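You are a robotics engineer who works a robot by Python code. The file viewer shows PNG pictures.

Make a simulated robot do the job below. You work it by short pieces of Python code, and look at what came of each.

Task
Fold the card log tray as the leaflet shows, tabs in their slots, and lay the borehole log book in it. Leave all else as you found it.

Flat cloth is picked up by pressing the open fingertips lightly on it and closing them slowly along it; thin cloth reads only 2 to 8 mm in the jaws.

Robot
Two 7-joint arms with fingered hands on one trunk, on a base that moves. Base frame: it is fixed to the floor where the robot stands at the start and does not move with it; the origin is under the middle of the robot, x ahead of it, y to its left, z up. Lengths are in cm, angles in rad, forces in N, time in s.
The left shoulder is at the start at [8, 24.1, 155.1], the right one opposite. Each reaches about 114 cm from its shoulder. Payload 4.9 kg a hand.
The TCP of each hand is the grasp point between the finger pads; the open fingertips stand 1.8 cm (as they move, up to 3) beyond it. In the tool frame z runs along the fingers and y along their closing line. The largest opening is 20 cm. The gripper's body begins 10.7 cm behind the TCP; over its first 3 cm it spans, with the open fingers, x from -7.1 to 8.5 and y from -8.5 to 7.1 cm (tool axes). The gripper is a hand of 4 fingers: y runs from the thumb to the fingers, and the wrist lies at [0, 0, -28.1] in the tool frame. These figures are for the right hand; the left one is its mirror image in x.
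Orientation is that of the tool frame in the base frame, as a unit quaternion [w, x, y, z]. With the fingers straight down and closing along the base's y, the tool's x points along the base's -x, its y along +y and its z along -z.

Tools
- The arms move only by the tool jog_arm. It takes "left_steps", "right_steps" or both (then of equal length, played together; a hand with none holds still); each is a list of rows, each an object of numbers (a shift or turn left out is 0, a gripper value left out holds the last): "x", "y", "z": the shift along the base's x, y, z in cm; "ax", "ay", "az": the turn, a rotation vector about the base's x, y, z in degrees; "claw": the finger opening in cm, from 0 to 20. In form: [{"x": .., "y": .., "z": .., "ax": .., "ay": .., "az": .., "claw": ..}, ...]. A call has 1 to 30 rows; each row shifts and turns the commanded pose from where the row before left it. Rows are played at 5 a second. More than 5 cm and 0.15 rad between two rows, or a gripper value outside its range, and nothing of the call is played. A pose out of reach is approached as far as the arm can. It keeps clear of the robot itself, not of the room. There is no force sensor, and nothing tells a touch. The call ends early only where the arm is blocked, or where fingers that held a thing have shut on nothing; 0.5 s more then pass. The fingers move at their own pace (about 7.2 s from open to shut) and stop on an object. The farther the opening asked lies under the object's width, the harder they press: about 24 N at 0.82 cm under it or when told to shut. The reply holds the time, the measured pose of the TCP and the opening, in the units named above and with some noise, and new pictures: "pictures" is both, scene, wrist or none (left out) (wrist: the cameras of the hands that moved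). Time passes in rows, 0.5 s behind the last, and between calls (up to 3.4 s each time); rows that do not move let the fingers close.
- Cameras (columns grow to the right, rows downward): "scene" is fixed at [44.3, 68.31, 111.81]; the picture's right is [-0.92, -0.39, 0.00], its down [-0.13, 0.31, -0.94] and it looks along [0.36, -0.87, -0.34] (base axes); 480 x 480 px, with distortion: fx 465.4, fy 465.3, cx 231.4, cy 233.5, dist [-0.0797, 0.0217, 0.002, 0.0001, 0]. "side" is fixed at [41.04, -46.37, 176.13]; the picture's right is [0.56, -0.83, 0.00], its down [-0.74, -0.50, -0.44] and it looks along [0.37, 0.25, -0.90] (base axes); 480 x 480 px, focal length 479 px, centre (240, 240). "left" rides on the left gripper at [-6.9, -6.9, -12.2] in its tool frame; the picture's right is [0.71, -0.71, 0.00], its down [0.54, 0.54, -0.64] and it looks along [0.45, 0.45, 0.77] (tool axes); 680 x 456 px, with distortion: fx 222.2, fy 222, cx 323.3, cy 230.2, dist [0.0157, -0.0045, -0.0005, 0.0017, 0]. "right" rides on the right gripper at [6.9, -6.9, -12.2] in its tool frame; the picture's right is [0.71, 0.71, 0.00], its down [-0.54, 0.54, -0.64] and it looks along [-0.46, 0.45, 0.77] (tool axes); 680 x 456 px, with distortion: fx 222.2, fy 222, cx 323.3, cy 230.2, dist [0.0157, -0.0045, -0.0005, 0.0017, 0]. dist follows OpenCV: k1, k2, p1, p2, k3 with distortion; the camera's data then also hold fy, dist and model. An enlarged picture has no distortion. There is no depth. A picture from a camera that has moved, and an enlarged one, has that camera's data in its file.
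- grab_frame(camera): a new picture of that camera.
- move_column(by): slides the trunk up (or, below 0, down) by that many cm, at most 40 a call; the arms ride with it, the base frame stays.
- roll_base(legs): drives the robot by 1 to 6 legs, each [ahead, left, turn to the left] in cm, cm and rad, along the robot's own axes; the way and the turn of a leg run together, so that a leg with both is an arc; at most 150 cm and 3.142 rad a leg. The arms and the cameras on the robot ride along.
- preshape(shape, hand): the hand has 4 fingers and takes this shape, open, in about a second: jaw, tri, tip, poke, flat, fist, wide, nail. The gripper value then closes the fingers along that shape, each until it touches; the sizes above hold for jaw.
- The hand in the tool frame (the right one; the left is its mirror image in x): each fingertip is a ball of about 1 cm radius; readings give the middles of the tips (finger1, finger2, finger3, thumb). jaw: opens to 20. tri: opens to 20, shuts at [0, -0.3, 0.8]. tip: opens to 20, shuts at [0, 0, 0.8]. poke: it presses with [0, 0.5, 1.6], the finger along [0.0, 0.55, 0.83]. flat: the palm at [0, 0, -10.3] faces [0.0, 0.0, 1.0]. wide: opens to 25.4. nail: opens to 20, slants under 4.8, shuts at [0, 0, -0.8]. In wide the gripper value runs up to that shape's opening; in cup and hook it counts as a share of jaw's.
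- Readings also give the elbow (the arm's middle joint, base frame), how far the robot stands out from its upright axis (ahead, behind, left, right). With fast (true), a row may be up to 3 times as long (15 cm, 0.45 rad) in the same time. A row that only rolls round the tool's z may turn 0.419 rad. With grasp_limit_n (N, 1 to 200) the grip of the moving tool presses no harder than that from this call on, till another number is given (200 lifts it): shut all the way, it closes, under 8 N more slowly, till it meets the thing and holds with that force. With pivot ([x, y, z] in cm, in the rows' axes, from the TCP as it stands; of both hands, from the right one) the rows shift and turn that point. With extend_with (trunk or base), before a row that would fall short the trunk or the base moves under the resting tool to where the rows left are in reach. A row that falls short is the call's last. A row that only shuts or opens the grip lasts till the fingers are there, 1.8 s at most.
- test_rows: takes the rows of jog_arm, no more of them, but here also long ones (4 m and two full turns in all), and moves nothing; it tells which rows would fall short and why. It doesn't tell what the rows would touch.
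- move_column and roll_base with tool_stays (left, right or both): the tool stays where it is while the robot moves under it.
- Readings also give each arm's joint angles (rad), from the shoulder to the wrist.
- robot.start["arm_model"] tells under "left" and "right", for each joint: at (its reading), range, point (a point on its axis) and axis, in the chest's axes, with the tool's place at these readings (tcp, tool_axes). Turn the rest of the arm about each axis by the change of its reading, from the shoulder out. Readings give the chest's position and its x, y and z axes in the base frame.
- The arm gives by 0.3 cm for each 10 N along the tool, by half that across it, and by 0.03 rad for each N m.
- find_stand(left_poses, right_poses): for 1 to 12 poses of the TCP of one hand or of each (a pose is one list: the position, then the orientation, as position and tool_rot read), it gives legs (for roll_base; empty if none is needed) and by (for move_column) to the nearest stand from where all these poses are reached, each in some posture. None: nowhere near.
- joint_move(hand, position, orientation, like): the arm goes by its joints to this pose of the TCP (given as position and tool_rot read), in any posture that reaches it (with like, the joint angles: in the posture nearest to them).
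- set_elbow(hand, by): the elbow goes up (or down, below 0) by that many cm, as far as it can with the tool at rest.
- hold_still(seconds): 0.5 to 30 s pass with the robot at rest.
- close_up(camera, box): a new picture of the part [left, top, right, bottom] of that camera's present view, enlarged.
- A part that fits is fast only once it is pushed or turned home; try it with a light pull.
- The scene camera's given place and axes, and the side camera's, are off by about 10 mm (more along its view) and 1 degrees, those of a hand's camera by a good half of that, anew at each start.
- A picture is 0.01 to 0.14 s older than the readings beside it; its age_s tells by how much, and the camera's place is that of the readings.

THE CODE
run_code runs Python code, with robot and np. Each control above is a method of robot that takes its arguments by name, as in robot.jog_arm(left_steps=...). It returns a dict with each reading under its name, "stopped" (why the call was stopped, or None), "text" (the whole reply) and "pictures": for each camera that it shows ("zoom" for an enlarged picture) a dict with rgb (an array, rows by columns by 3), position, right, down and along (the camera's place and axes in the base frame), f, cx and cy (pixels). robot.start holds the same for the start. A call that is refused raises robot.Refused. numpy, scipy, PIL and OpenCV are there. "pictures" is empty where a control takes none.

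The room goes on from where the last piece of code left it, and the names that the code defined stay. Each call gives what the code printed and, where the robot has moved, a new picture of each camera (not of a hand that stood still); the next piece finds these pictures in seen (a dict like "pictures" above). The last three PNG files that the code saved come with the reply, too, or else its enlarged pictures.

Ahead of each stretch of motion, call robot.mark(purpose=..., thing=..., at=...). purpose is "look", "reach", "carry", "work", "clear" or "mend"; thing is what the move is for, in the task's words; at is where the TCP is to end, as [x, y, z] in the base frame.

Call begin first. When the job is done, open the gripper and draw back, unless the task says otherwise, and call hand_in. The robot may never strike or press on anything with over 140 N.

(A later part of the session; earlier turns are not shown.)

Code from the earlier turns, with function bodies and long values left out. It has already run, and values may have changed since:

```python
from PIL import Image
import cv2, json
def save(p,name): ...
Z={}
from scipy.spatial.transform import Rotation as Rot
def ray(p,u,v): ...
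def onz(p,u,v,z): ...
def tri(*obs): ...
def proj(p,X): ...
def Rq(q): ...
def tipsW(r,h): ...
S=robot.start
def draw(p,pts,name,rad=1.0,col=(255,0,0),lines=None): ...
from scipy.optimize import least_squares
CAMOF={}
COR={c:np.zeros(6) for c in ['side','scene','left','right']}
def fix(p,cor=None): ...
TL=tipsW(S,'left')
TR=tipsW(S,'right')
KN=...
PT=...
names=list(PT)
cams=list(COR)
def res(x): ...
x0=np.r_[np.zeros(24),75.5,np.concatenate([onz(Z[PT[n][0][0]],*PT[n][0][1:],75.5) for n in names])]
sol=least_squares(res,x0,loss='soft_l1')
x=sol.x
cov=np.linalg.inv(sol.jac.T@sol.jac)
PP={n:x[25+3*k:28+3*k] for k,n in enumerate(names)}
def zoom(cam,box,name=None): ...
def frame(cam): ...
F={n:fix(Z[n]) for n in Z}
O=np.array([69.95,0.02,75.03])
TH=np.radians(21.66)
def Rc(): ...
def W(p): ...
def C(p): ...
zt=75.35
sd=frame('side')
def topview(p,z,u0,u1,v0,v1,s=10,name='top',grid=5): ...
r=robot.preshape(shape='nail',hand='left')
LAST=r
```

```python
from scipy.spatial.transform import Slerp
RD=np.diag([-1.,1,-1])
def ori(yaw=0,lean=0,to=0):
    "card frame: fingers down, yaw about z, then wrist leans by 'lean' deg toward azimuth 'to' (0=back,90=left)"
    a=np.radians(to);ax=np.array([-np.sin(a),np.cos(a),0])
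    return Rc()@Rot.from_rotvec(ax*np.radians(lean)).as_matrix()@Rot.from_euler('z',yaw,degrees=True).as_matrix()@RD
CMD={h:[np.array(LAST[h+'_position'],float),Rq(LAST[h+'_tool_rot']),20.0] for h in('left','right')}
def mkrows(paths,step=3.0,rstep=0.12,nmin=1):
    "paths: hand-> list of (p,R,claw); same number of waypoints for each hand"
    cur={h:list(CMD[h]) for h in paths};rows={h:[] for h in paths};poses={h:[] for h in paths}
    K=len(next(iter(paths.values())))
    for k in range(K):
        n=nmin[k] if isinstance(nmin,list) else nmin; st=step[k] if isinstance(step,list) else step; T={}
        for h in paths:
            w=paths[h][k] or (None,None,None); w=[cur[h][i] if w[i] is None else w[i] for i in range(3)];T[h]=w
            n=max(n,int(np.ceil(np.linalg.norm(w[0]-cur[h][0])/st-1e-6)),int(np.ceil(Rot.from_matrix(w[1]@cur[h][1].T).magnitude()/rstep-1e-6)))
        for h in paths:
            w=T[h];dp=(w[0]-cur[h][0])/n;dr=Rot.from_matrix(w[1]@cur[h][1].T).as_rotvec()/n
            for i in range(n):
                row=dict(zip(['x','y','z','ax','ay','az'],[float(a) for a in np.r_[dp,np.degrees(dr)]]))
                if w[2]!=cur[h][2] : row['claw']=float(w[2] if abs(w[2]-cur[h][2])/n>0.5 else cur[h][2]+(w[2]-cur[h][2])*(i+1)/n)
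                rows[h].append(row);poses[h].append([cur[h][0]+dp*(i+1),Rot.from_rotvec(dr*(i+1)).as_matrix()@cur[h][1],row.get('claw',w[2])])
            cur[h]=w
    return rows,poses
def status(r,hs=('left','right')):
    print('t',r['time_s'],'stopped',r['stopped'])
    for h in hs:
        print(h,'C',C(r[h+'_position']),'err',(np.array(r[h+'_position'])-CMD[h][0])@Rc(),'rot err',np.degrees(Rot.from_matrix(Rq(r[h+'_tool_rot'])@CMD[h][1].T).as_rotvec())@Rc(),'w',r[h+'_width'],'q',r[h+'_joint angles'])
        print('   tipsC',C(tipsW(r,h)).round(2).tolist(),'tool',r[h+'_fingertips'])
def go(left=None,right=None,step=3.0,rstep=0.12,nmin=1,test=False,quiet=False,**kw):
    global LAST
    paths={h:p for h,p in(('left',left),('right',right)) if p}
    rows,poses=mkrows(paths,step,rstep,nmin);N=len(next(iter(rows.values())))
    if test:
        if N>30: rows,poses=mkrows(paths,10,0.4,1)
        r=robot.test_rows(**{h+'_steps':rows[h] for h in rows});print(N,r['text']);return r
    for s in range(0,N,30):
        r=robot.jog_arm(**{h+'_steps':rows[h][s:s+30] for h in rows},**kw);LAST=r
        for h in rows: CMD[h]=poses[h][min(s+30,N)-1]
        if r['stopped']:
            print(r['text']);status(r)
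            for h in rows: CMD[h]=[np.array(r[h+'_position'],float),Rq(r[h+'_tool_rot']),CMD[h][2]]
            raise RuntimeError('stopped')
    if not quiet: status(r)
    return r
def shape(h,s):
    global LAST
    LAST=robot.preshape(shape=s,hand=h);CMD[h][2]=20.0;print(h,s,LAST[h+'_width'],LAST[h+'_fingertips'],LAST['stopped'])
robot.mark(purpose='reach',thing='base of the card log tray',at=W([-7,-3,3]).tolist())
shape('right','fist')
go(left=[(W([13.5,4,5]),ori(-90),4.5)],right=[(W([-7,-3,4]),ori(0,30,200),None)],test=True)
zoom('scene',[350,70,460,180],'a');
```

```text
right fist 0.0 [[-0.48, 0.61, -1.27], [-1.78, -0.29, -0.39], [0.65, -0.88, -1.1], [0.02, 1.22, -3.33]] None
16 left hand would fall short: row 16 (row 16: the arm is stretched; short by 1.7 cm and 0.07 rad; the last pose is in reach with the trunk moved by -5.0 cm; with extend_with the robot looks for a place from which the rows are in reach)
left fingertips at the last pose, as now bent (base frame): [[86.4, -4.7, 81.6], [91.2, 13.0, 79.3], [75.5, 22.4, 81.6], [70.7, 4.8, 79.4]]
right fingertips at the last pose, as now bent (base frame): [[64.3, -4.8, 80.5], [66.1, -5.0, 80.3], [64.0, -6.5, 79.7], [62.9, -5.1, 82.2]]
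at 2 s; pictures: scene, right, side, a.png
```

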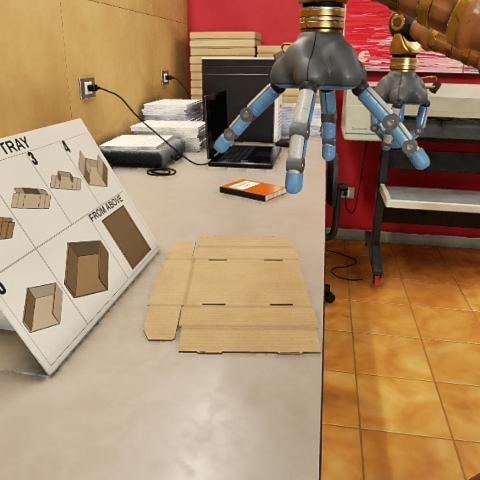

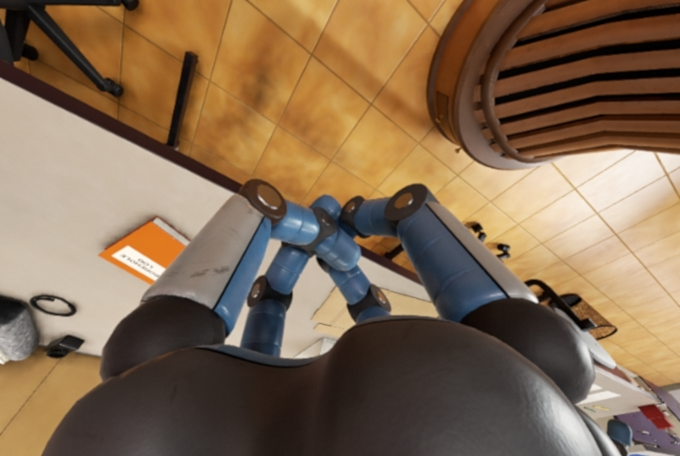

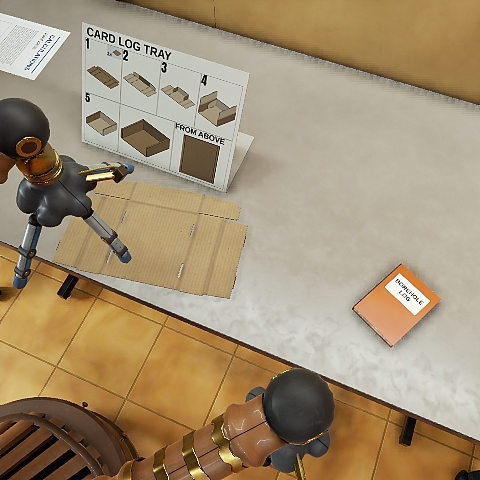

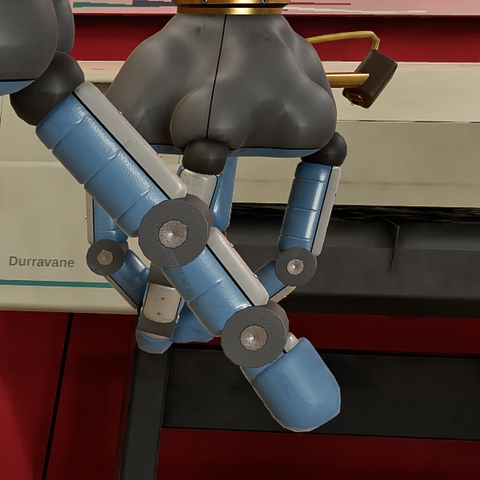

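```python
robot.mark(purpose='reach',thing='back wall of the card log tray',at=W([13.5,4,5]).tolist())
LAST=robot.move_column(by=-10)
def sync():
    for h in CMD: CMD[h][0]=np.array(LAST[h+'_position'],float);CMD[h][1]=Rq(LAST[h+'_tool_rot'])
sync();status(LAST)
pl=[(W([3,7,9]),ori(-55),4.5),(W([11,4,7]),ori(-90),4.5)]
pr=[(W([-21,-21,7]),ori(-10,15,200),None),(W([-7,-3,3]),ori(0,30,190),None)]
go(left=pl,right=pr,test=True);
```

```text
t 4.3 stopped None
left C [-9.25  7.13 12.88] err [0. 0. 0.] rot err [0. 0. 0.] w 19.97 q [-0.408, 0.251, 0.021, 1.747, -0.007, -1.997, 1.957]
   tipsC [[4.29, 1.71, 14.26], [-5.15, 17.38, 12.09], [-22.8, 12.55, 14.26], [-13.33, -3.14, 12.12]] tool [[-14.58, -0.01, -1.41], [-0.01, 11.04, 0.81], [14.59, 0.01, -1.35], [-0.02, -11.05, 0.74]]
right C [-35.8  -36.78   7.27] err [0. 0. 0.] rot err [0. 0. 0.] w 0.0 q [0.332, 0.08, 0.187, 1.829, -0.014, -1.906, -2.093]
   tipsC [[-35.46, -36.65, 8.61], [-34.51, -37.93, 7.82], [-36.91, -37.56, 8.94], [-35.6, -36.27, 11.48]] tool [[-0.27, 0.25, -1.34], [-1.62, -0.59, -0.56], [0.75, -1.13, -1.67], [0.01, 0.56, -4.21]]
16 every row is in reach
left fingertips at the last pose, as now bent (base frame): [[84.0, -5.6, 83.5], [88.8, 12.1, 81.3], [73.1, 21.5, 83.5], [68.3, 3.9, 81.3]]
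right fingertips at the last pose, as now bent (base frame): [[64.0, -5.3, 79.6], [65.8, -5.5, 79.4], [63.5, -7.0, 79.2], [62.5, -5.8, 81.9]]
at 4 s; pictures: scene, right, left, side
```

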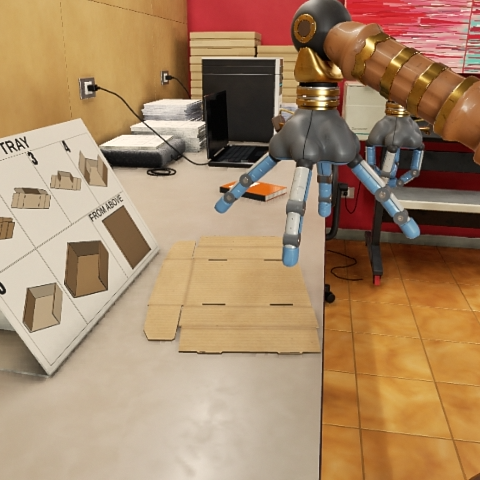

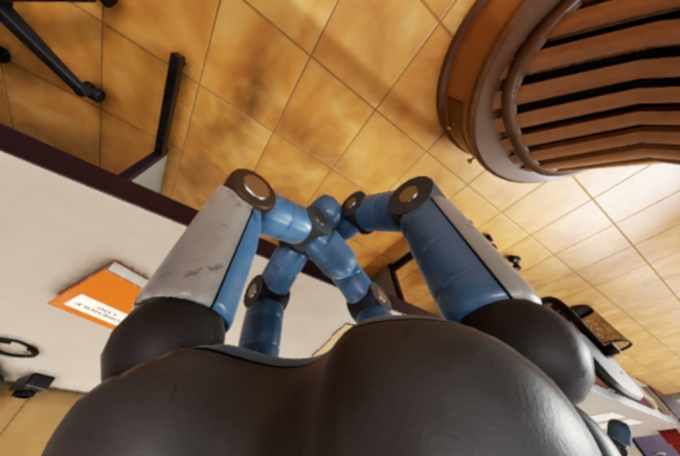

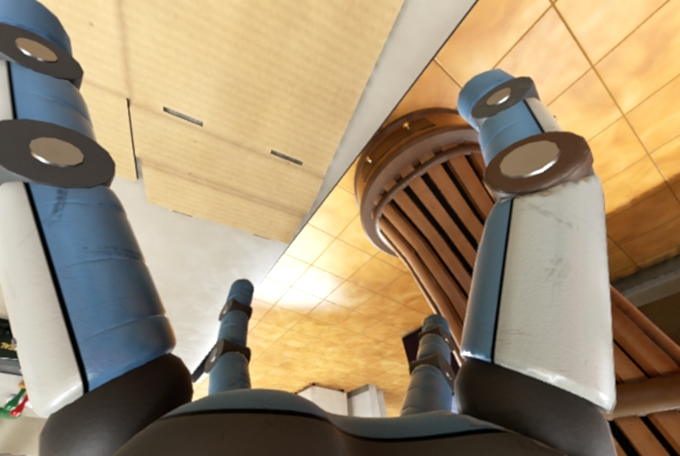

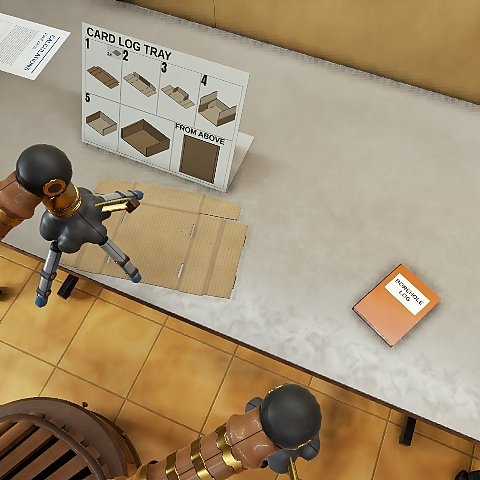

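```python
go(left=pl,right=pr,step=1.9)
zoom('scene',[120,150,300,330],'a');zoom('scene',[150,220,220,290],'b');
```

```text
t 10.5 stopped None
left C [11.13  4.31  7.06] err [0.13 0.31 0.06] rot err [0.13 0.22 0.26] w 4.38 q [-0.159, 0.66, -0.134, 0.972, 0.082, -1.627, 0.653]
   tipsC [[11.15, -10.32, 8.31], [14.36, 4.31, 7.91], [11.08, 18.93, 8.41], [7.92, 4.28, 7.85]] tool [[-14.62, -0.05, -1.28], [-0.01, 3.23, -0.86], [14.63, 0.02, -1.32], [-0.01, -3.21, -0.78]]
right C [-7.08 -2.93  2.98] err [-0.08  0.07 -0.02] rot err [ 0.2   0.09 -0.24] w 0.0 q [-0.072, 0.002, -0.183, 1.723, 0.155, -1.222, -1.705]
   tipsC [[-7.61, -2.76, 4.35], [-6.04, -3.65, 4.26], [-8.69, -4.13, 4.0], [-9.23, -2.95, 6.78]] tool [[-0.21, 0.31, -1.43], [-1.56, -0.62, -0.66], [0.86, -1.07, -1.78], [0.0, 0.37, -4.35]]
at 11 s; pictures: scene, right, left, side, a.png, b.png
```

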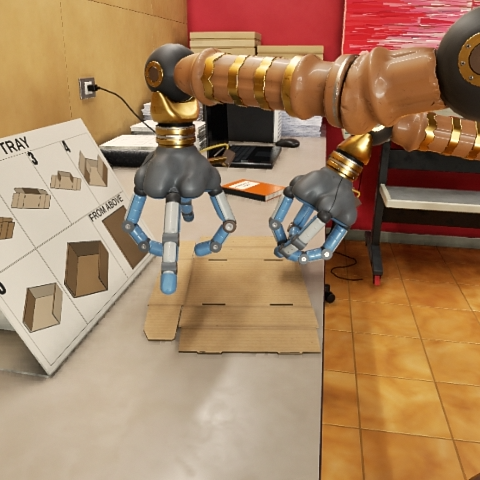

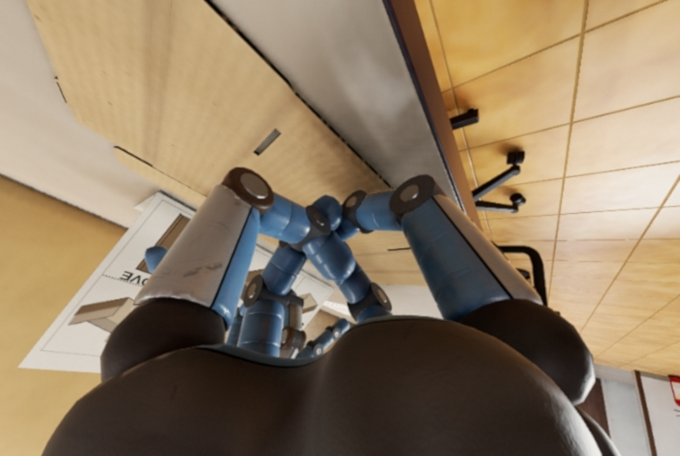

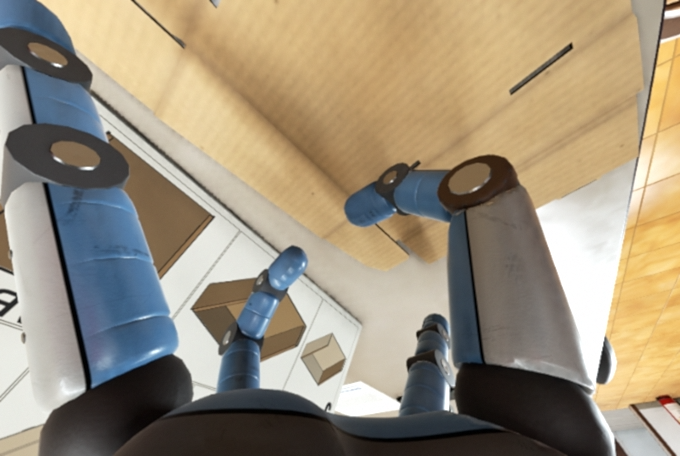

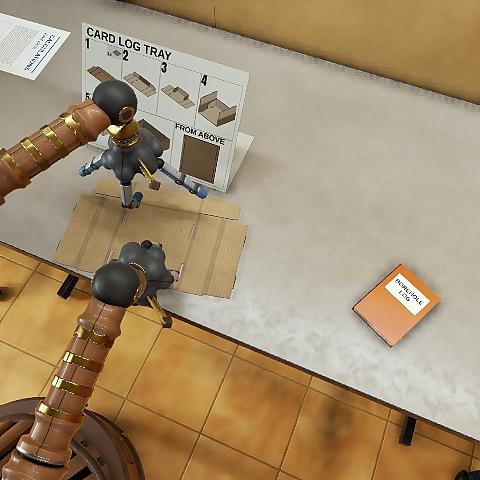

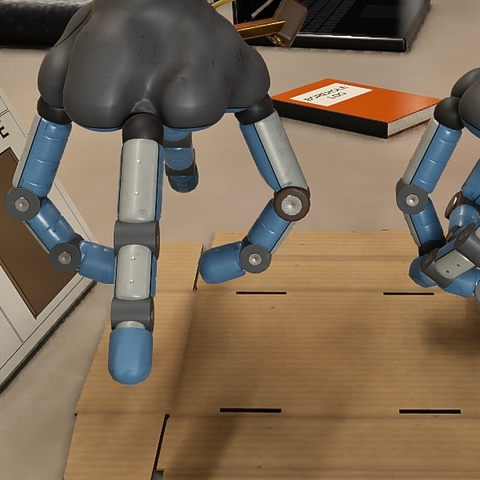

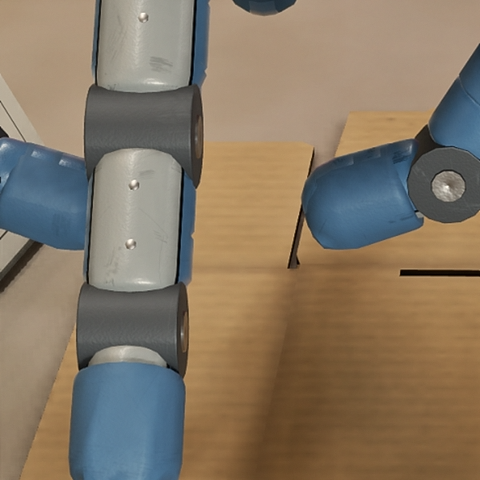

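```python
def zat(cam,X,half,name,pts=None,rad=1.0):
    p=frame(cam);uv=proj(p,X);d=(X-p['position'])@p['along'];s=half*p['f']/d;H,Wd=p['rgb'].shape[:2];sx=s*Wd/H
    uv=np.clip(uv,[sx,s],[Wd-sx,H-s])
    z=zoom(cam,[max(0,uv[0]-sx),max(0,uv[1]-s),min(Wd,uv[0]+sx),min(H,uv[1]+s)],name)
    if pts is not None: draw(z,pts,name,rad)
    return z
T=tipsW(LAST,'left')
z=zat('scene',T[3],3.5,'a',T);print(proj(z,T[3]),z['f']/((T[3]-z['position'])@z['along']))
z=zat('left',T[1],3,'b',T);print(proj(z,T[1]))
z=zat('right',T[3],6,'c',T);print(proj(z,T[3]))
```

```text
[240.28 239.84] 68.53981909847917
[339.53 227.92]
[339.71 228.14]
at 11 s; pictures: a.png, b.png, c.png
```

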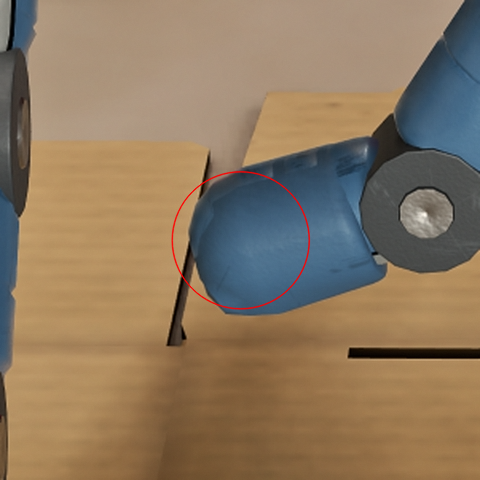

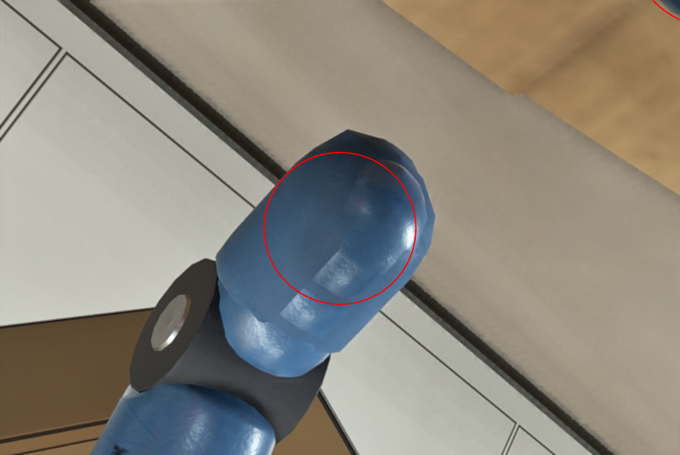

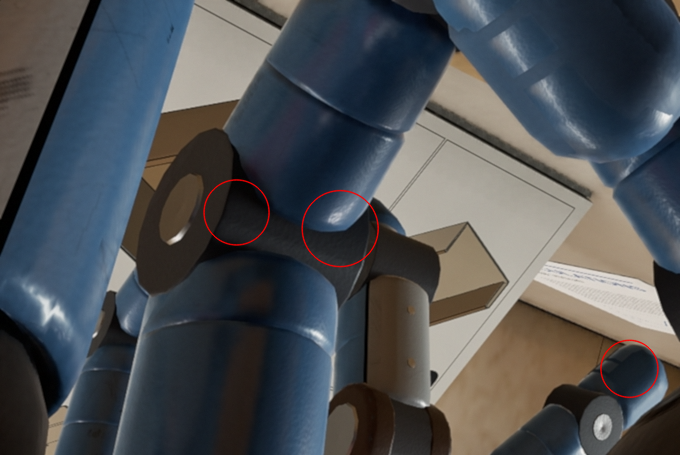

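```python
def onC(p,u,v,axis,val):
    o,d=ray(p,u,v);o=C(o);d=d@Rc();return o+d*(val-o[axis])/d[axis]
z=zat('scene',W([-9,-3,5]),7,'a')
```

```text
at 11 s; pictures: a.png
```

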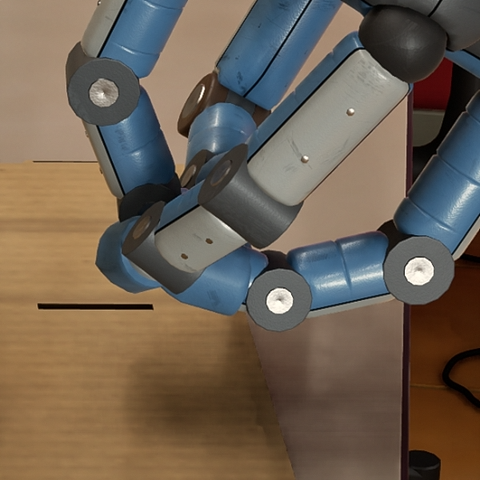

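```python
print(onC(F['a'],279,300,1,-2.1),onC(F['a'],419,270,1,-2.9))
NT=np.array([0,3.22,-0.83])
def at(tipC,R,t=NT,claw=None): return (W(tipC)-R@np.array(t),R,claw)
Rn=ori(-90,7,0)
robot.mark(purpose='reach',thing='back wall of the card log tray',at=at([16.9,7.3,1.05],Rn)[0].tolist())
go(left=[at([16.8,7.3,3.0],Rn),at([16.9,7.3,1.25],Rn)],right=[(W([0.3,-4.3,1.8]),None,None),(W([0.5,-4.5,0.4]),None,None)],step=[2.5,0.6])
T=tipsW(LAST,'left')
zat('scene',W([16,7.5,1]),5,'a');zat('scene',W([-2,-4,2]),6,'b');zat('left',T[1],3,'c');
```

```text
[-10.14  -2.1    3.48] [-14.33  -2.9    4.12]
t 12.6 stopped None
left C [13.78  7.46  0.75] err [ 0.17  0.16 -0.07] rot err [-0.11  0.12  0.23] w 4.38 q [-0.122, 0.887, -0.094, 0.389, 0.141, -1.375, 0.524]
   tipsC [[13.95, -7.16, 2.05], [17.09, 7.47, 1.2], [13.9, 22.09, 2.03], [10.69, 7.44, 1.92]] tool [[-14.62, -0.05, -1.28], [-0.01, 3.23, -0.86], [14.63, 0.02, -1.32], [-0.01, -3.21, -0.78]]
right C [ 0.54 -4.38  0.83] err [0.04 0.12 0.43] rot err [ 0.13  0.35 -0.27] w 0.0 q [-0.084, 0.178, -0.19, 1.463, 0.185, -1.14, -1.698]
   tipsC [[0.02, -4.2, 2.2], [1.59, -5.1, 2.11], [-1.06, -5.57, 1.86], [-1.59, -4.39, 4.64]] tool [[-0.21, 0.31, -1.43], [-1.56, -0.62, -0.66], [0.86, -1.07, -1.78], [0.0, 0.37, -4.35]]
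at 13 s; pictures: scene, right, left, side, a.png, b.png, c.png
```

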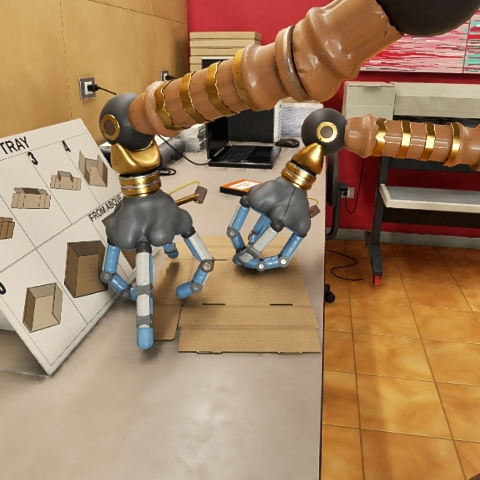

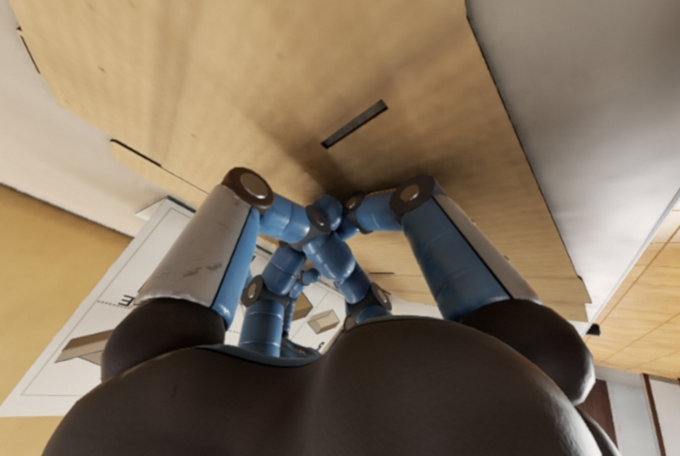

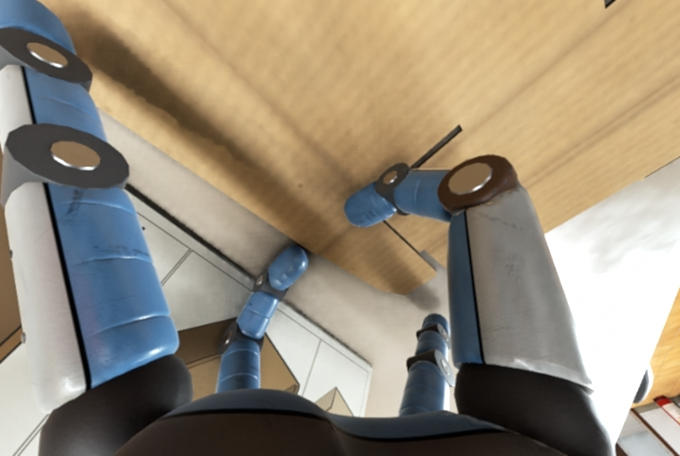

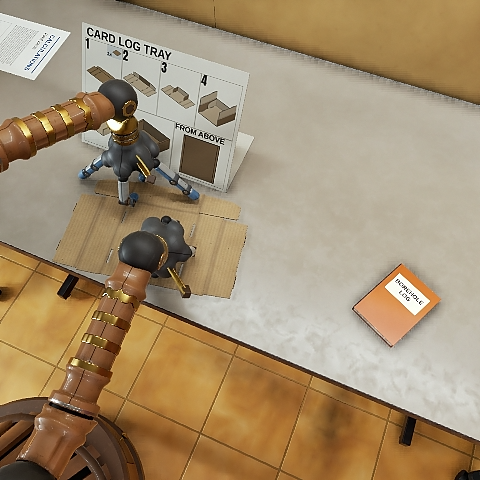

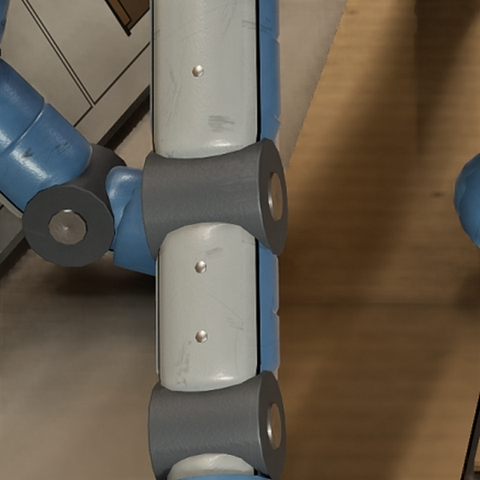

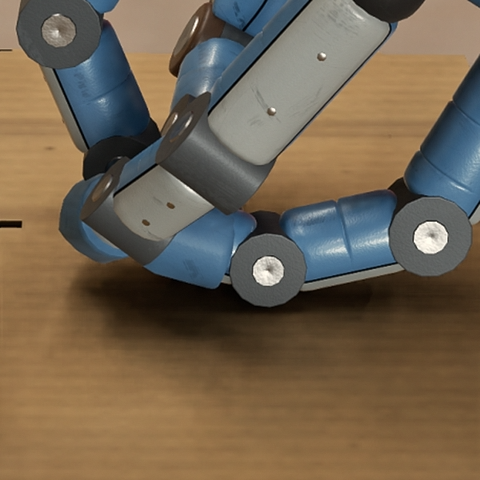

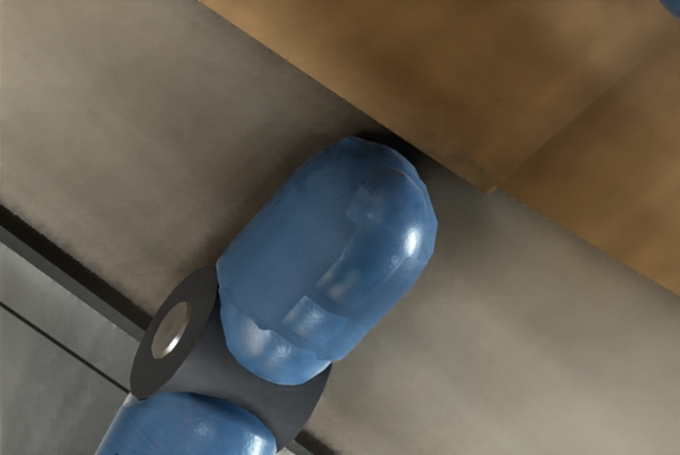

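```python
robot.mark(purpose='work',thing='back wall of the card log tray',at=at([15.6,7.3,1.0],Rn)[0].tolist())
go(left=[at([16.8,7.3,1.0],Rn),at([15.6,7.3,1.0],Rn)],step=0.25)
T=tipsW(LAST,'left')
zat('scene',W([14,12,1]),7,'a');zat('side',W([13,-13,0]),8,'b');zat('left',T[1],3,'c');
```

```text
t 14.6 stopped None
left C [12.65  7.63  0.68] err [0.35 0.33 0.11] rot err [-0.1  -0.29  0.33] w 4.95 q [-0.12, 0.796, -0.096, 0.562, 0.134, -1.452, 0.546]
   tipsC [[12.83, -6.99, 1.98], [16.18, 7.81, 0.95], [12.74, 22.26, 1.96], [9.55, 7.6, 1.83]] tool [[-14.62, -0.05, -1.28], [0.16, 3.48, -0.68], [14.63, 0.02, -1.32], [-0.01, -3.21, -0.78]]
right C [ 0.44 -4.53  0.83] err [-0.06 -0.03  0.43] rot err [ 0.14  0.57 -0.14] w 0.0 q [-0.082, 0.178, -0.19, 1.464, 0.183, -1.141, -1.7]
   tipsC [[-0.11, -4.52, 2.16], [1.48, -5.32, 2.1], [-1.13, -5.97, 1.83], [-1.67, -4.55, 4.65]] tool [[-0.16, 0.14, -1.42], [-1.55, -0.69, -0.67], [0.85, -1.31, -1.75], [0.0, 0.37, -4.35]]
at 15 s; pictures: scene, left, side, a.png, b.png, c.png
```

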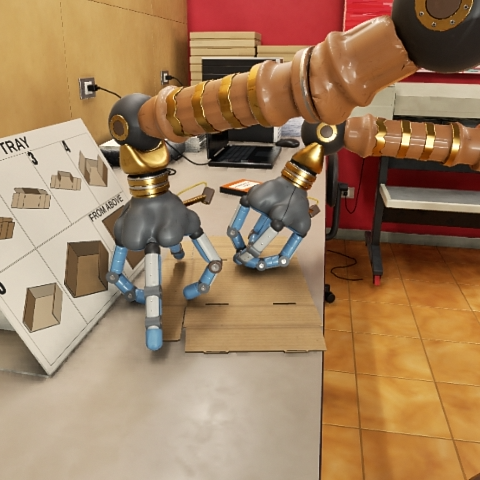

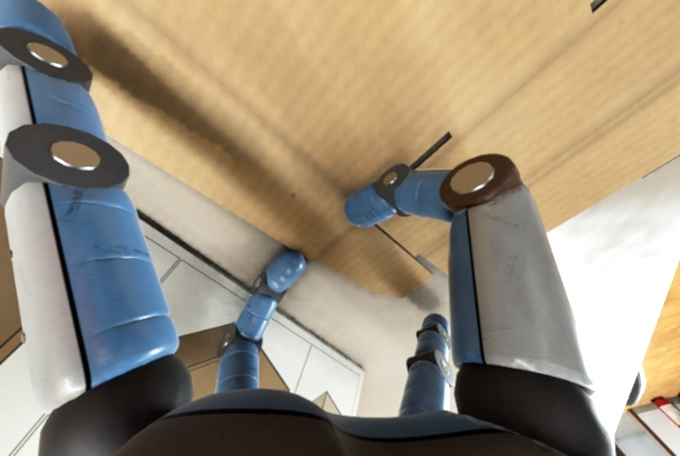

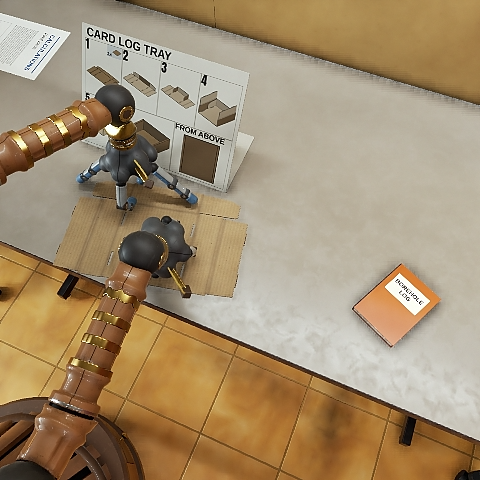

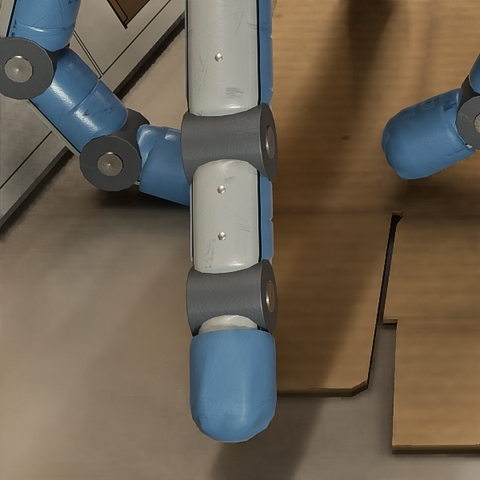

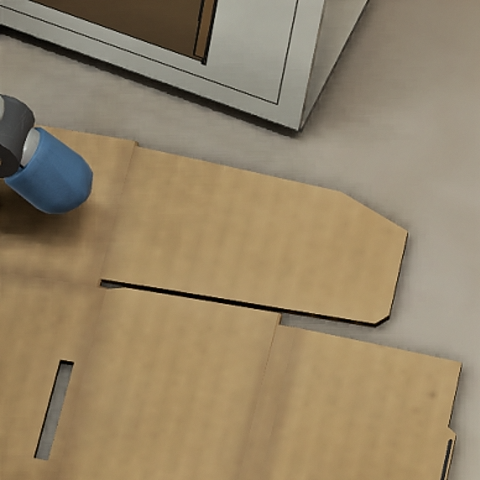

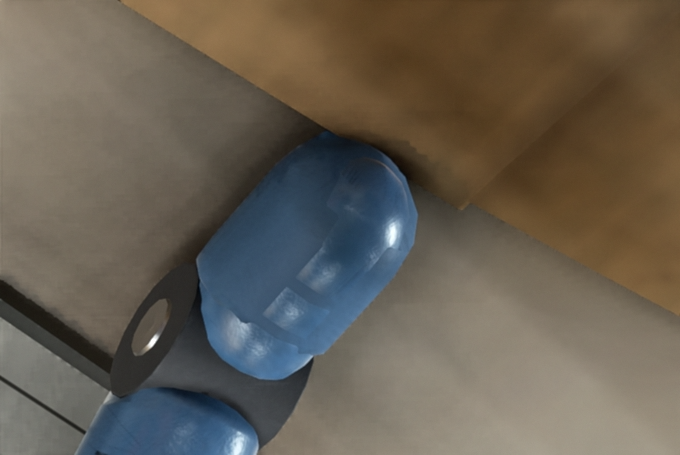

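```python
def model(b=0,eL=0,eR=0,L=(0,0,0),R=(0,0,0),off=0.15):
    "panel outlines in card frame; off: offset from the mid-plane toward the inner (top) face"
    P={};h=0.15;r=np.radians
    P['base']=np.array([[-10.08,-9.35,h+off],[10.08,-9.35,h+off],[10.08,9.35,h+off],[-10.08,9.35,h+off]])
    for s in(1,-1):
        for t in(1,-1): P[f'slot{s}{t}']=np.array([[t*3.53,s*8.42,h+off],[t*7.18,s*8.42,h+off],[t*7.18,s*8.83,h+off],[t*3.53,s*8.83,h+off]])
    o=np.array([10.08,0,h]);d=np.array([np.cos(r(b)),0,np.sin(r(b))]);n=np.array([-d[2],0,d[0]]);V=np.array([0,1.,0]);U=np.array([1.,0,0])
    P['back']=np.array([o+a*d+v*V+off*n for a,v in[(0,-9.08),(5.72,-9.08),(5.72,9.08),(0,9.08)]])
    for s,e,nm in((1,eL,'eL'),(-1,eR,'eR')):
        g=s*V*np.cos(r(e))+n*np.sin(r(e));m=n*np.cos(r(e))-s*V*np.sin(r(e))
        P[nm]=np.array([o+s*9.08*V+a*d+l*g+off*m for a,l in[(.32,0),(5.6,0),(5.07,7.15),(3.95,9.54),(.72,9.54),(.32,9.2)]])
    for s,A,nm in((1,L,'L'),(-1,R,'R')):
        o2=np.array([0,s*9.35,h]);a=0
        for k,(ln,w) in enumerate([(5.75,10.22),(.73,9.8),(5.42,9.8)]):
            a+=r(A[k]);g=np.array([0,s*np.cos(a),np.sin(a)]);m=np.array([0,-s*np.sin(a),np.cos(a)])
            pts=[(-w,0),(-w,ln),(w,ln),(w,0)] if k<2 else [(-w,0),(-9.52,ln),(-7.1,ln),(-6.9,ln+.38),(-3.75,ln+.38),(-3.6,ln),(3.6,ln),(3.75,ln+.38),(6.9,ln+.38),(7.1,ln),(9.52,ln),(w,0)]
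            P[nm+str(k)]=np.array([o2+u*U+l*g+off*m for u,l in pts]);o2=o2+ln*g
    return P
def overlay(p,P,name,pts=None):
    im=np.ascontiguousarray(np.asarray(p['rgb']).astype(np.uint8).copy())
    for k,Q in P.items():
        if ((W(Q)-p['position'])@p['along']).min()<1: continue
        uv=np.array([proj(p,W(q)) for q in Q]);cv2.polylines(im,[(uv*16).astype(np.int32)],True,(0,255,0) if k[0] in 'bs' else (255,0,0),1,cv2.LINE_AA,4)
    q=dict(p);q['rgb']=im;draw(q,[] if pts is None else pts,name)
def fitpose(obs):
    "obs: (picture,u,v,card point); updates the card frame"
    global O,TH
    def f(x):
        Rr=Rot.from_euler('z',x[2]).as_matrix();return np.concatenate([proj(p,np.r_[x[:2],O[2]]+Rr@np.array(q,float))-[u,v] for p,u,v,q in obs])
    s=least_squares(f,[O[0],O[1],TH]);O=np.r_[s.x[:2],O[2]];TH=s.x[2];print('pose',O,np.degrees(TH),s.fun.round(1))
zoom('scene',[175,225,335,385],'a');zoom('side',[160,205,260,305],'b');
```

```text
at 15 s; pictures: a.png, b.png
```

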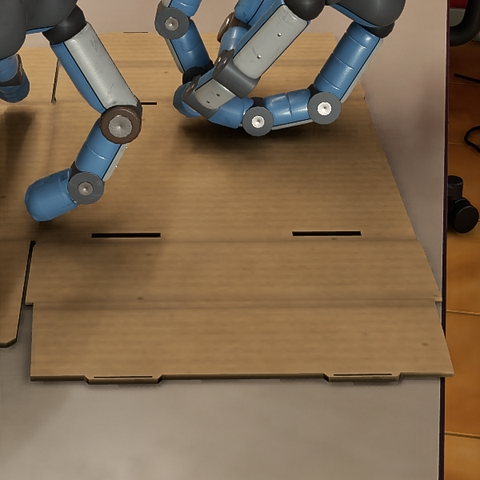

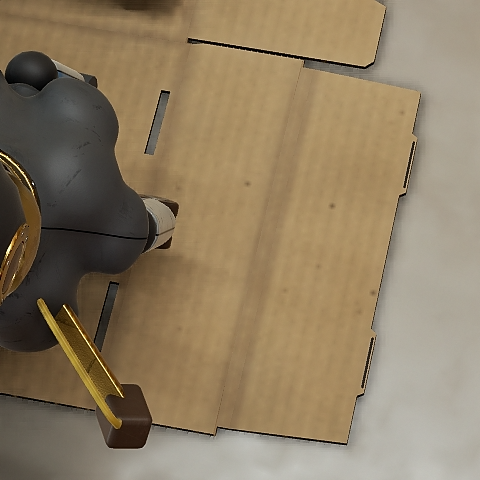

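```python
fitpose([(F['a'],31,375,[9.5,21.25,.3]),(F['a'],453,372,[-9.52,21.25,.3]),(F['a'],92,235,[7.18,8.63,.3]),(F['a'],361,233,[-7.18,8.63,.3]),(F['b'],420,91,[9.51,-21.25,.3]),(F['b'],346,442,[-9.51,-21.25,.3]),(F['b'],166,90.5,[7.18,-8.63,.3])])
status(LAST,['left'])
p0=CMD['left'][0].copy()
def arc(t,extra=0): return p0+Rc()@np.array([5.72*(np.cos(np.radians(t))-1)-extra,0,5.72*np.sin(np.radians(t))])
robot.mark(purpose='work',thing='back wall of the card log tray',at=arc(15).tolist())
go(left=[(arc(t,t*0.012),None,None) for t in(3,6,9,12,15)],step=1)
T=tipsW(LAST,'left')
zat('scene',W([14,12,1]),7,'a');zat('side',W([13,-13,0]),8,'b');zat('left',T[1],3,'c');
```

```text
pose [69.81 -0.28 75.03] 23.401985377709106 [-0.8  1.   1.3 -0.2 -0.6  0.7 -0.6  0.6  0.4  0.4  0.8  0.4  0.1  0.1]
t 14.6 stopped None
left C [13.12  7.46  0.68] err [0.36 0.32 0.11] rot err [-0.11 -0.28  0.33] w 4.95 q [-0.12, 0.796, -0.096, 0.562, 0.134, -1.452, 0.546]
   tipsC [[12.86, -7.16, 1.98], [16.66, 7.53, 0.95], [13.66, 22.08, 1.96], [10.02, 7.53, 1.83]] tool [[-14.62, -0.05, -1.28], [0.16, 3.48, -0.68], [14.63, 0.02, -1.32], [-0.01, -3.21, -0.78]]
t 16.1 stopped None
left C [12.44  7.26  2.24] err [0.05 0.12 0.19] rot err [-0.05  0.03  0.07] w 4.65 q [-0.12, 0.759, -0.098, 0.667, 0.134, -1.522, 0.555]
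   tipsC [[12.12, -7.35, 3.53], [15.68, 7.18, 2.66], [13.05, 21.88, 3.53], [9.35, 7.34, 3.41]] tool [[-14.62, -0.05, -1.28], [0.01, 3.17, -0.81], [14.63, 0.02, -1.32], [-0.01, -3.21, -0.78]]
right C [ 0.55 -4.31  0.84] err [-0.05 -0.01  0.44] rot err [ 0.11  0.35 -0.16] w 0.0 q [-0.082, 0.18, -0.19, 1.463, 0.183, -1.141, -1.7]
   tipsC [[-0.04, -4.32, 2.19], [1.54, -5.17, 2.07], [-1.08, -5.6, 1.98], [-1.57, -4.31, 4.7]] tool [[-0.14, 0.1, -1.47], [-1.5, -0.74, -0.65], [0.8, -1.2, -1.88], [-0.03, 0.32, -4.39]]
at 16 s; pictures: scene, left, side, a.png, b.png, c.png
```

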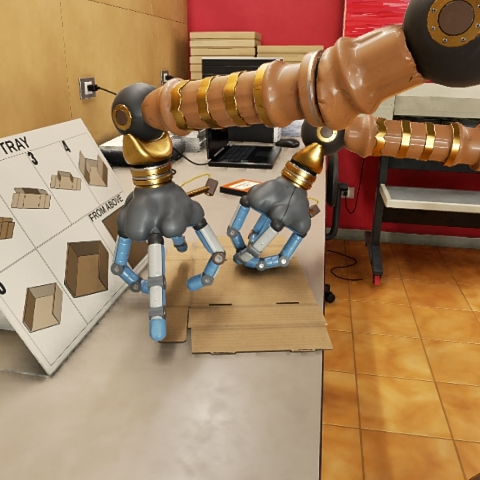

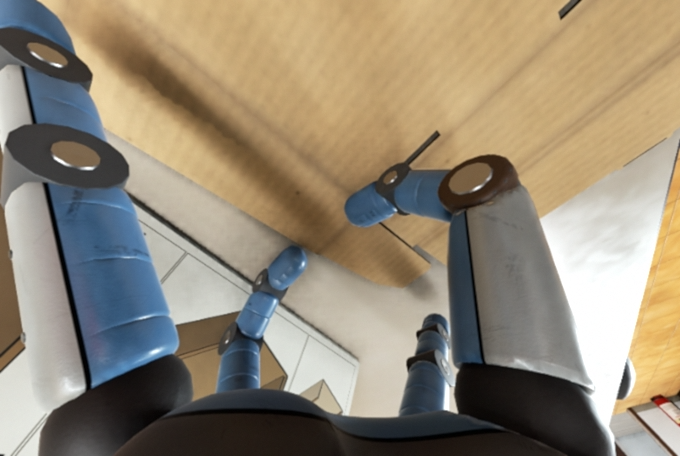

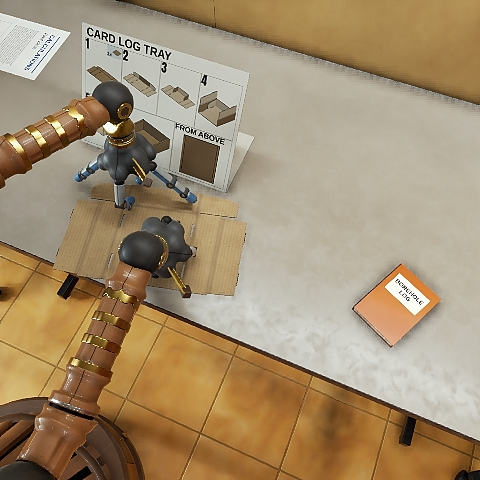

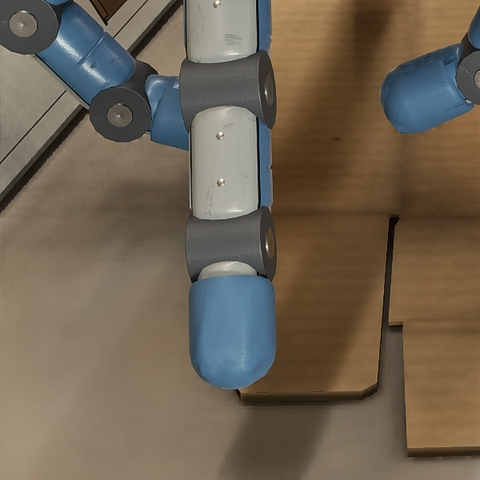

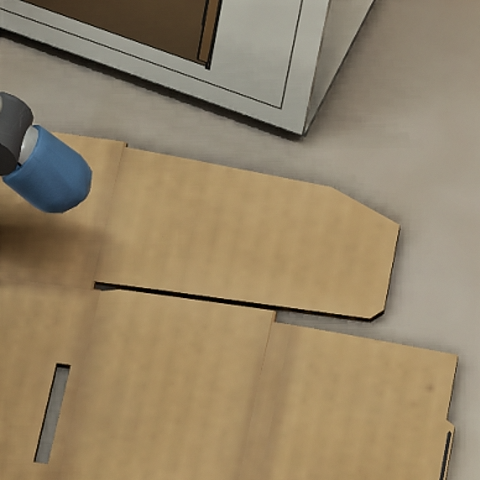

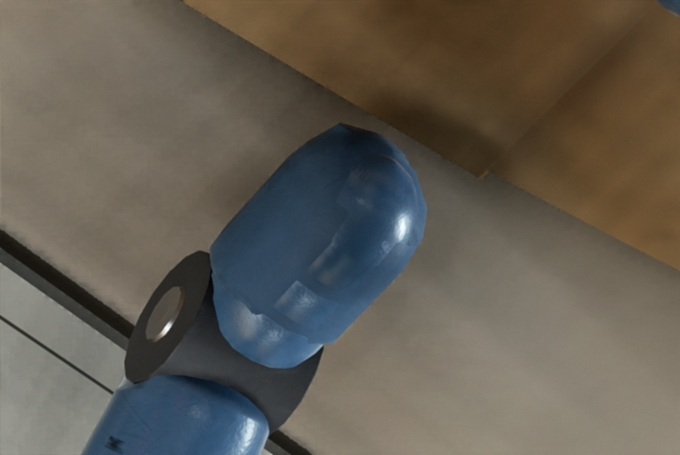

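```python
T=tipsW(LAST,'left');TRr=tipsW(LAST,'right')
zat('left',T[3],2.3,'a');zat('right',TRr[1],2.6,'b');zat('right',TRr[3],2.2,'c');
```

```text
at 16 s; pictures: a.png, b.png, c.png
```

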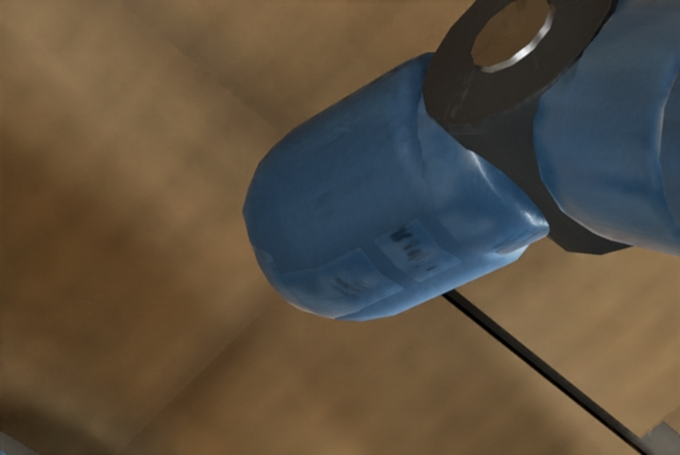

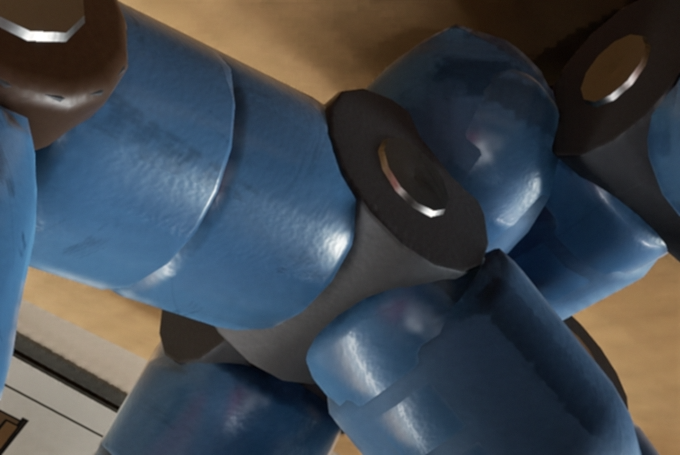

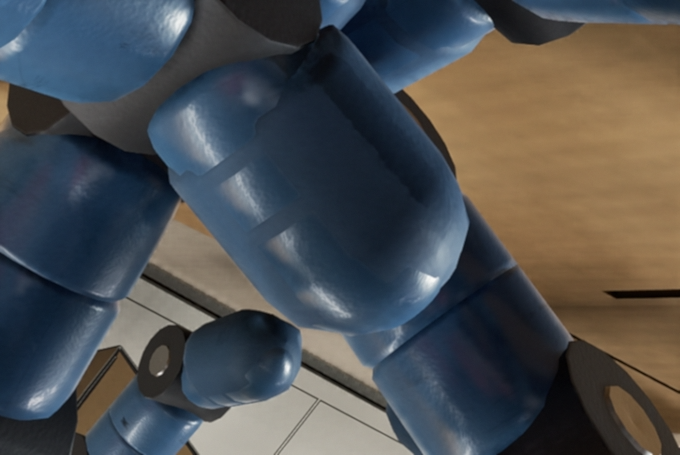

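```python
zoom('scene',[175,225,335,385],'a');zoom('side',[160,205,260,305],'b');
```

```text
at 16 s; pictures: a.png, b.png
```

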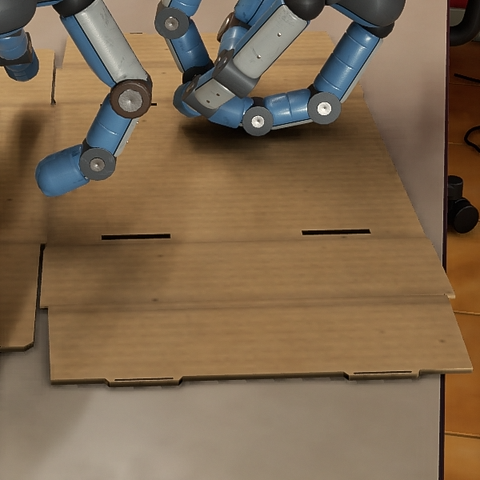

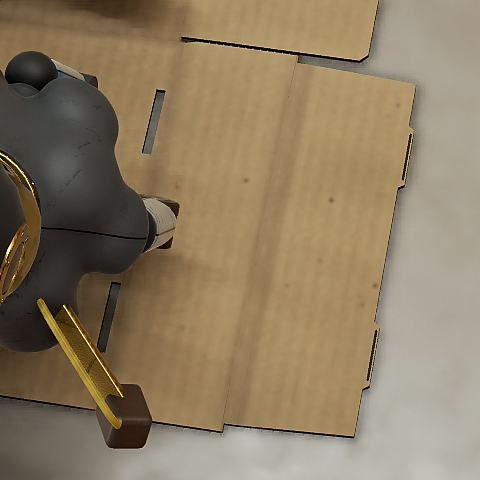

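```python
fitpose([(F['a'],50,380,[9.5,21.25,.3]),(F['a'],472,368,[-9.52,21.25,.3]),(F['a'],102,237.5,[7.18,8.63,.3]),(F['a'],370,231,[-7.18,8.63,.3]),(F['b'],416,84,[9.51,-21.25,.3]),(F['b'],354,435,[-9.51,-21.25,.3]),(F['b'],161,90,[7.18,-8.63,.3])])
O0=np.array([69.95,0.02,75.03]);R0=Rot.from_euler('z',21.66,degrees=True).as_matrix()
LBR=O0+R0@[17.57,-14.03,.35];LTR=np.array([105.82,-3.61,101.41]);LBL=np.array([83.07,34.34,75.53])
LN=np.cross(LTR-LBR,LBL-LBR);LN/=np.linalg.norm(LN);LN*=np.sign(LN[2])
EDGE=np.array([[52.61,18.16,75],[61.31,-30.6,75]])
print('leaflet',C(LBR),C(LBL),'edge',C(EDGE))
def finger(rt,zt,sl):
    "radial plane: base,PIP,DIP,tip; sl: slant inward of the last link (deg)"
    B=np.array([5.6,-10.9]);Tp=np.array([rt,zt]);D=Tp-2.45*np.array([-np.sin(np.radians(sl)),np.cos(np.radians(sl))])
    d=min(np.linalg.norm(D-B),10.69);e=(D-B)/np.linalg.norm(D-B);a=(6.5**2-4.2**2+d*d)/(2*d);hh=np.sqrt(max(0,6.5**2-a*a))
    return np.array([B,B+a*e+hh*np.array([e[1],-e[0]]),D,Tp])
def handpts(h,sh,w):
    sx=1 if h=='right' else -1;dirs=[(sx,0),(0,1),(-sx,0),(0,-1)]
    jaw=finger(w/2+1,.8,2);spread=finger(14.62,-1.3,-43)
    fs={'jaw':[jaw]*4,'tip':[spread,jaw,spread,jaw],'nail':[spread,finger(w/2+1,-.83,73)]*2,'fist':[finger(-.2,-1.43,75),finger(-.6,-.66,55),finger(-.85,-1.78,85),finger(-.37,-4.35,125)],'flat':[finger(5.7,1.9,0)]*4}[sh]
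    P=[]
    for i,(f,d) in enumerate(zip(fs,dirs)):
        for k,rr in enumerate((1.25,1.1,1.05)):
            for t in np.linspace(0,1,8):
                q=f[k]*(1-t)+f[k+1]*t;P.append([q[0]*d[0],q[0]*d[1],q[1],rr,i])
    for a in np.arange(0,360,30): P.append([4.2*np.cos(np.radians(a)),4.2*np.sin(np.radians(a)),-13,2.8,4])
    for z in(-17,-20,-23): P.append([0,0,z,3.5,4])
    P.append([0,0,-28.1,4.2,4]);P.append([6.9*sx,-6.9,-12.4,1.6,5])
    return np.array(P)
def HW(h,sh,w,pose):
    P=handpts(h,sh,w);return pose[0]+P[:,:3]@pose[1].T,P[:,3],P[:,4]
def dpanel(X,Q):
    o=Q[0];e1=Q[1]-o;e1/=np.linalg.norm(e1);n=np.cross(e1,Q[-1]-o if np.linalg.norm(np.cross(e1,Q[-1]-o))>1 else Q[2]-o);n/=np.linalg.norm(n);e2=np.cross(n,e1)
    poly=np.c_[(Q-o)@e1,(Q-o)@e2].astype(np.float32);Y=X-o
    din=np.array([max(0,-cv2.pointPolygonTest(poly,(float(a),float(b)),True)) for a,b in zip(Y@e1,Y@e2)])
    return np.hypot(din,Y@n)-0.15
PN=['f1','f2','f3','th','body','cam']
def clear(A,B=None,M=None,lim=1.0):
    X,r,idx=A;out=[]
    def add(nm,d,per=False):
        for i in(range(6) if per else [int(idx[np.argmin(d)])]):
            m=d[idx==i].min()
            if m<lim: out.append(f'{nm}:{PN[i]} {m:.2f}')
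    add('leaf',dpanel(X,np.array([LBR,LBL,LBL+LTR-LBR,LTR]))+.15-r);add('desk',X[:,2]-O[2]-r,True)
    if B is not None: add('other',(np.linalg.norm(X[:,None]-B[0][None],axis=2)-B[1][None]).min(1)-r)
    if M is not None:
        for k,Q in M.items():
            if k[0]!='s' and Q[:,2].max()>0.5: add(k,dpanel(C(X),Q.copy())-r,True)
    return ', '.join(out)
Rh=ori(0,30,185);ph=W([-2.5,4.3,0.83]);B=HW('right','fist',0,(ph,Rh))
Rn=ori(-90,10,0)
print(clear(HW('left','nail',4.4,at([16.75,4.5,1.0],Rn)),B))
def backtip(b,a,n=1.2):
    b=np.radians(b);return np.array([10.08+a*np.cos(b)+n*np.sin(b),4.5,0.15+a*np.sin(b)-n*np.cos(b)])
for b,l in[(45,10),(70,10),(90,15),(110,22),(130,30)]:
    print(b,backtip(b,4.8),clear(HW('left','nail',4.4,at(backtip(b,4.8),ori(-90,l,0))),B,model(b,off=0),1.5))
```

```text
pose [69.57 -0.37 75.03] 25.1455732107732 [ 0.1 -0.3  0.8 -0.1 -0.8  0.3 -0.5  0.6 -0.3 -0.2 -0.   0.6  0.5 -0.2]
leaflet [ 17.19 -14.89   0.35] [26.97 25.68  0.5 ] edge [[ -7.48  23.98  -0.03]
 [-20.32 -23.86  -0.03]]
leaf:f2 0.26, desk:f1 0.97, desk:f2 -0.05, desk:f3 0.97
45 [14.32  4.5   2.7 ] back:f1 0.80, back:f2 -0.02, eL:f3 0.58, eR:f1 0.51
70 [12.85  4.5   4.25] other:th 1.35, back:f1 1.01, back:f2 -0.02, eL:f3 1.04, eR:f1 0.85
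90 [11.28  4.5   4.95] other:th 1.07, back:f1 0.75, back:f2 -0.02, eR:f1 0.68
110 [9.57 4.5  5.07] other:th 0.35, back:f1 0.87, back:f2 -0.01, eR:f1 0.78
130 [7.91 4.5  4.6 ] other:th -0.31, back:f1 1.35, back:f2 -0.01, eR:f1 1.32
at 16 s; pictures: none, as the robot has not moved
```

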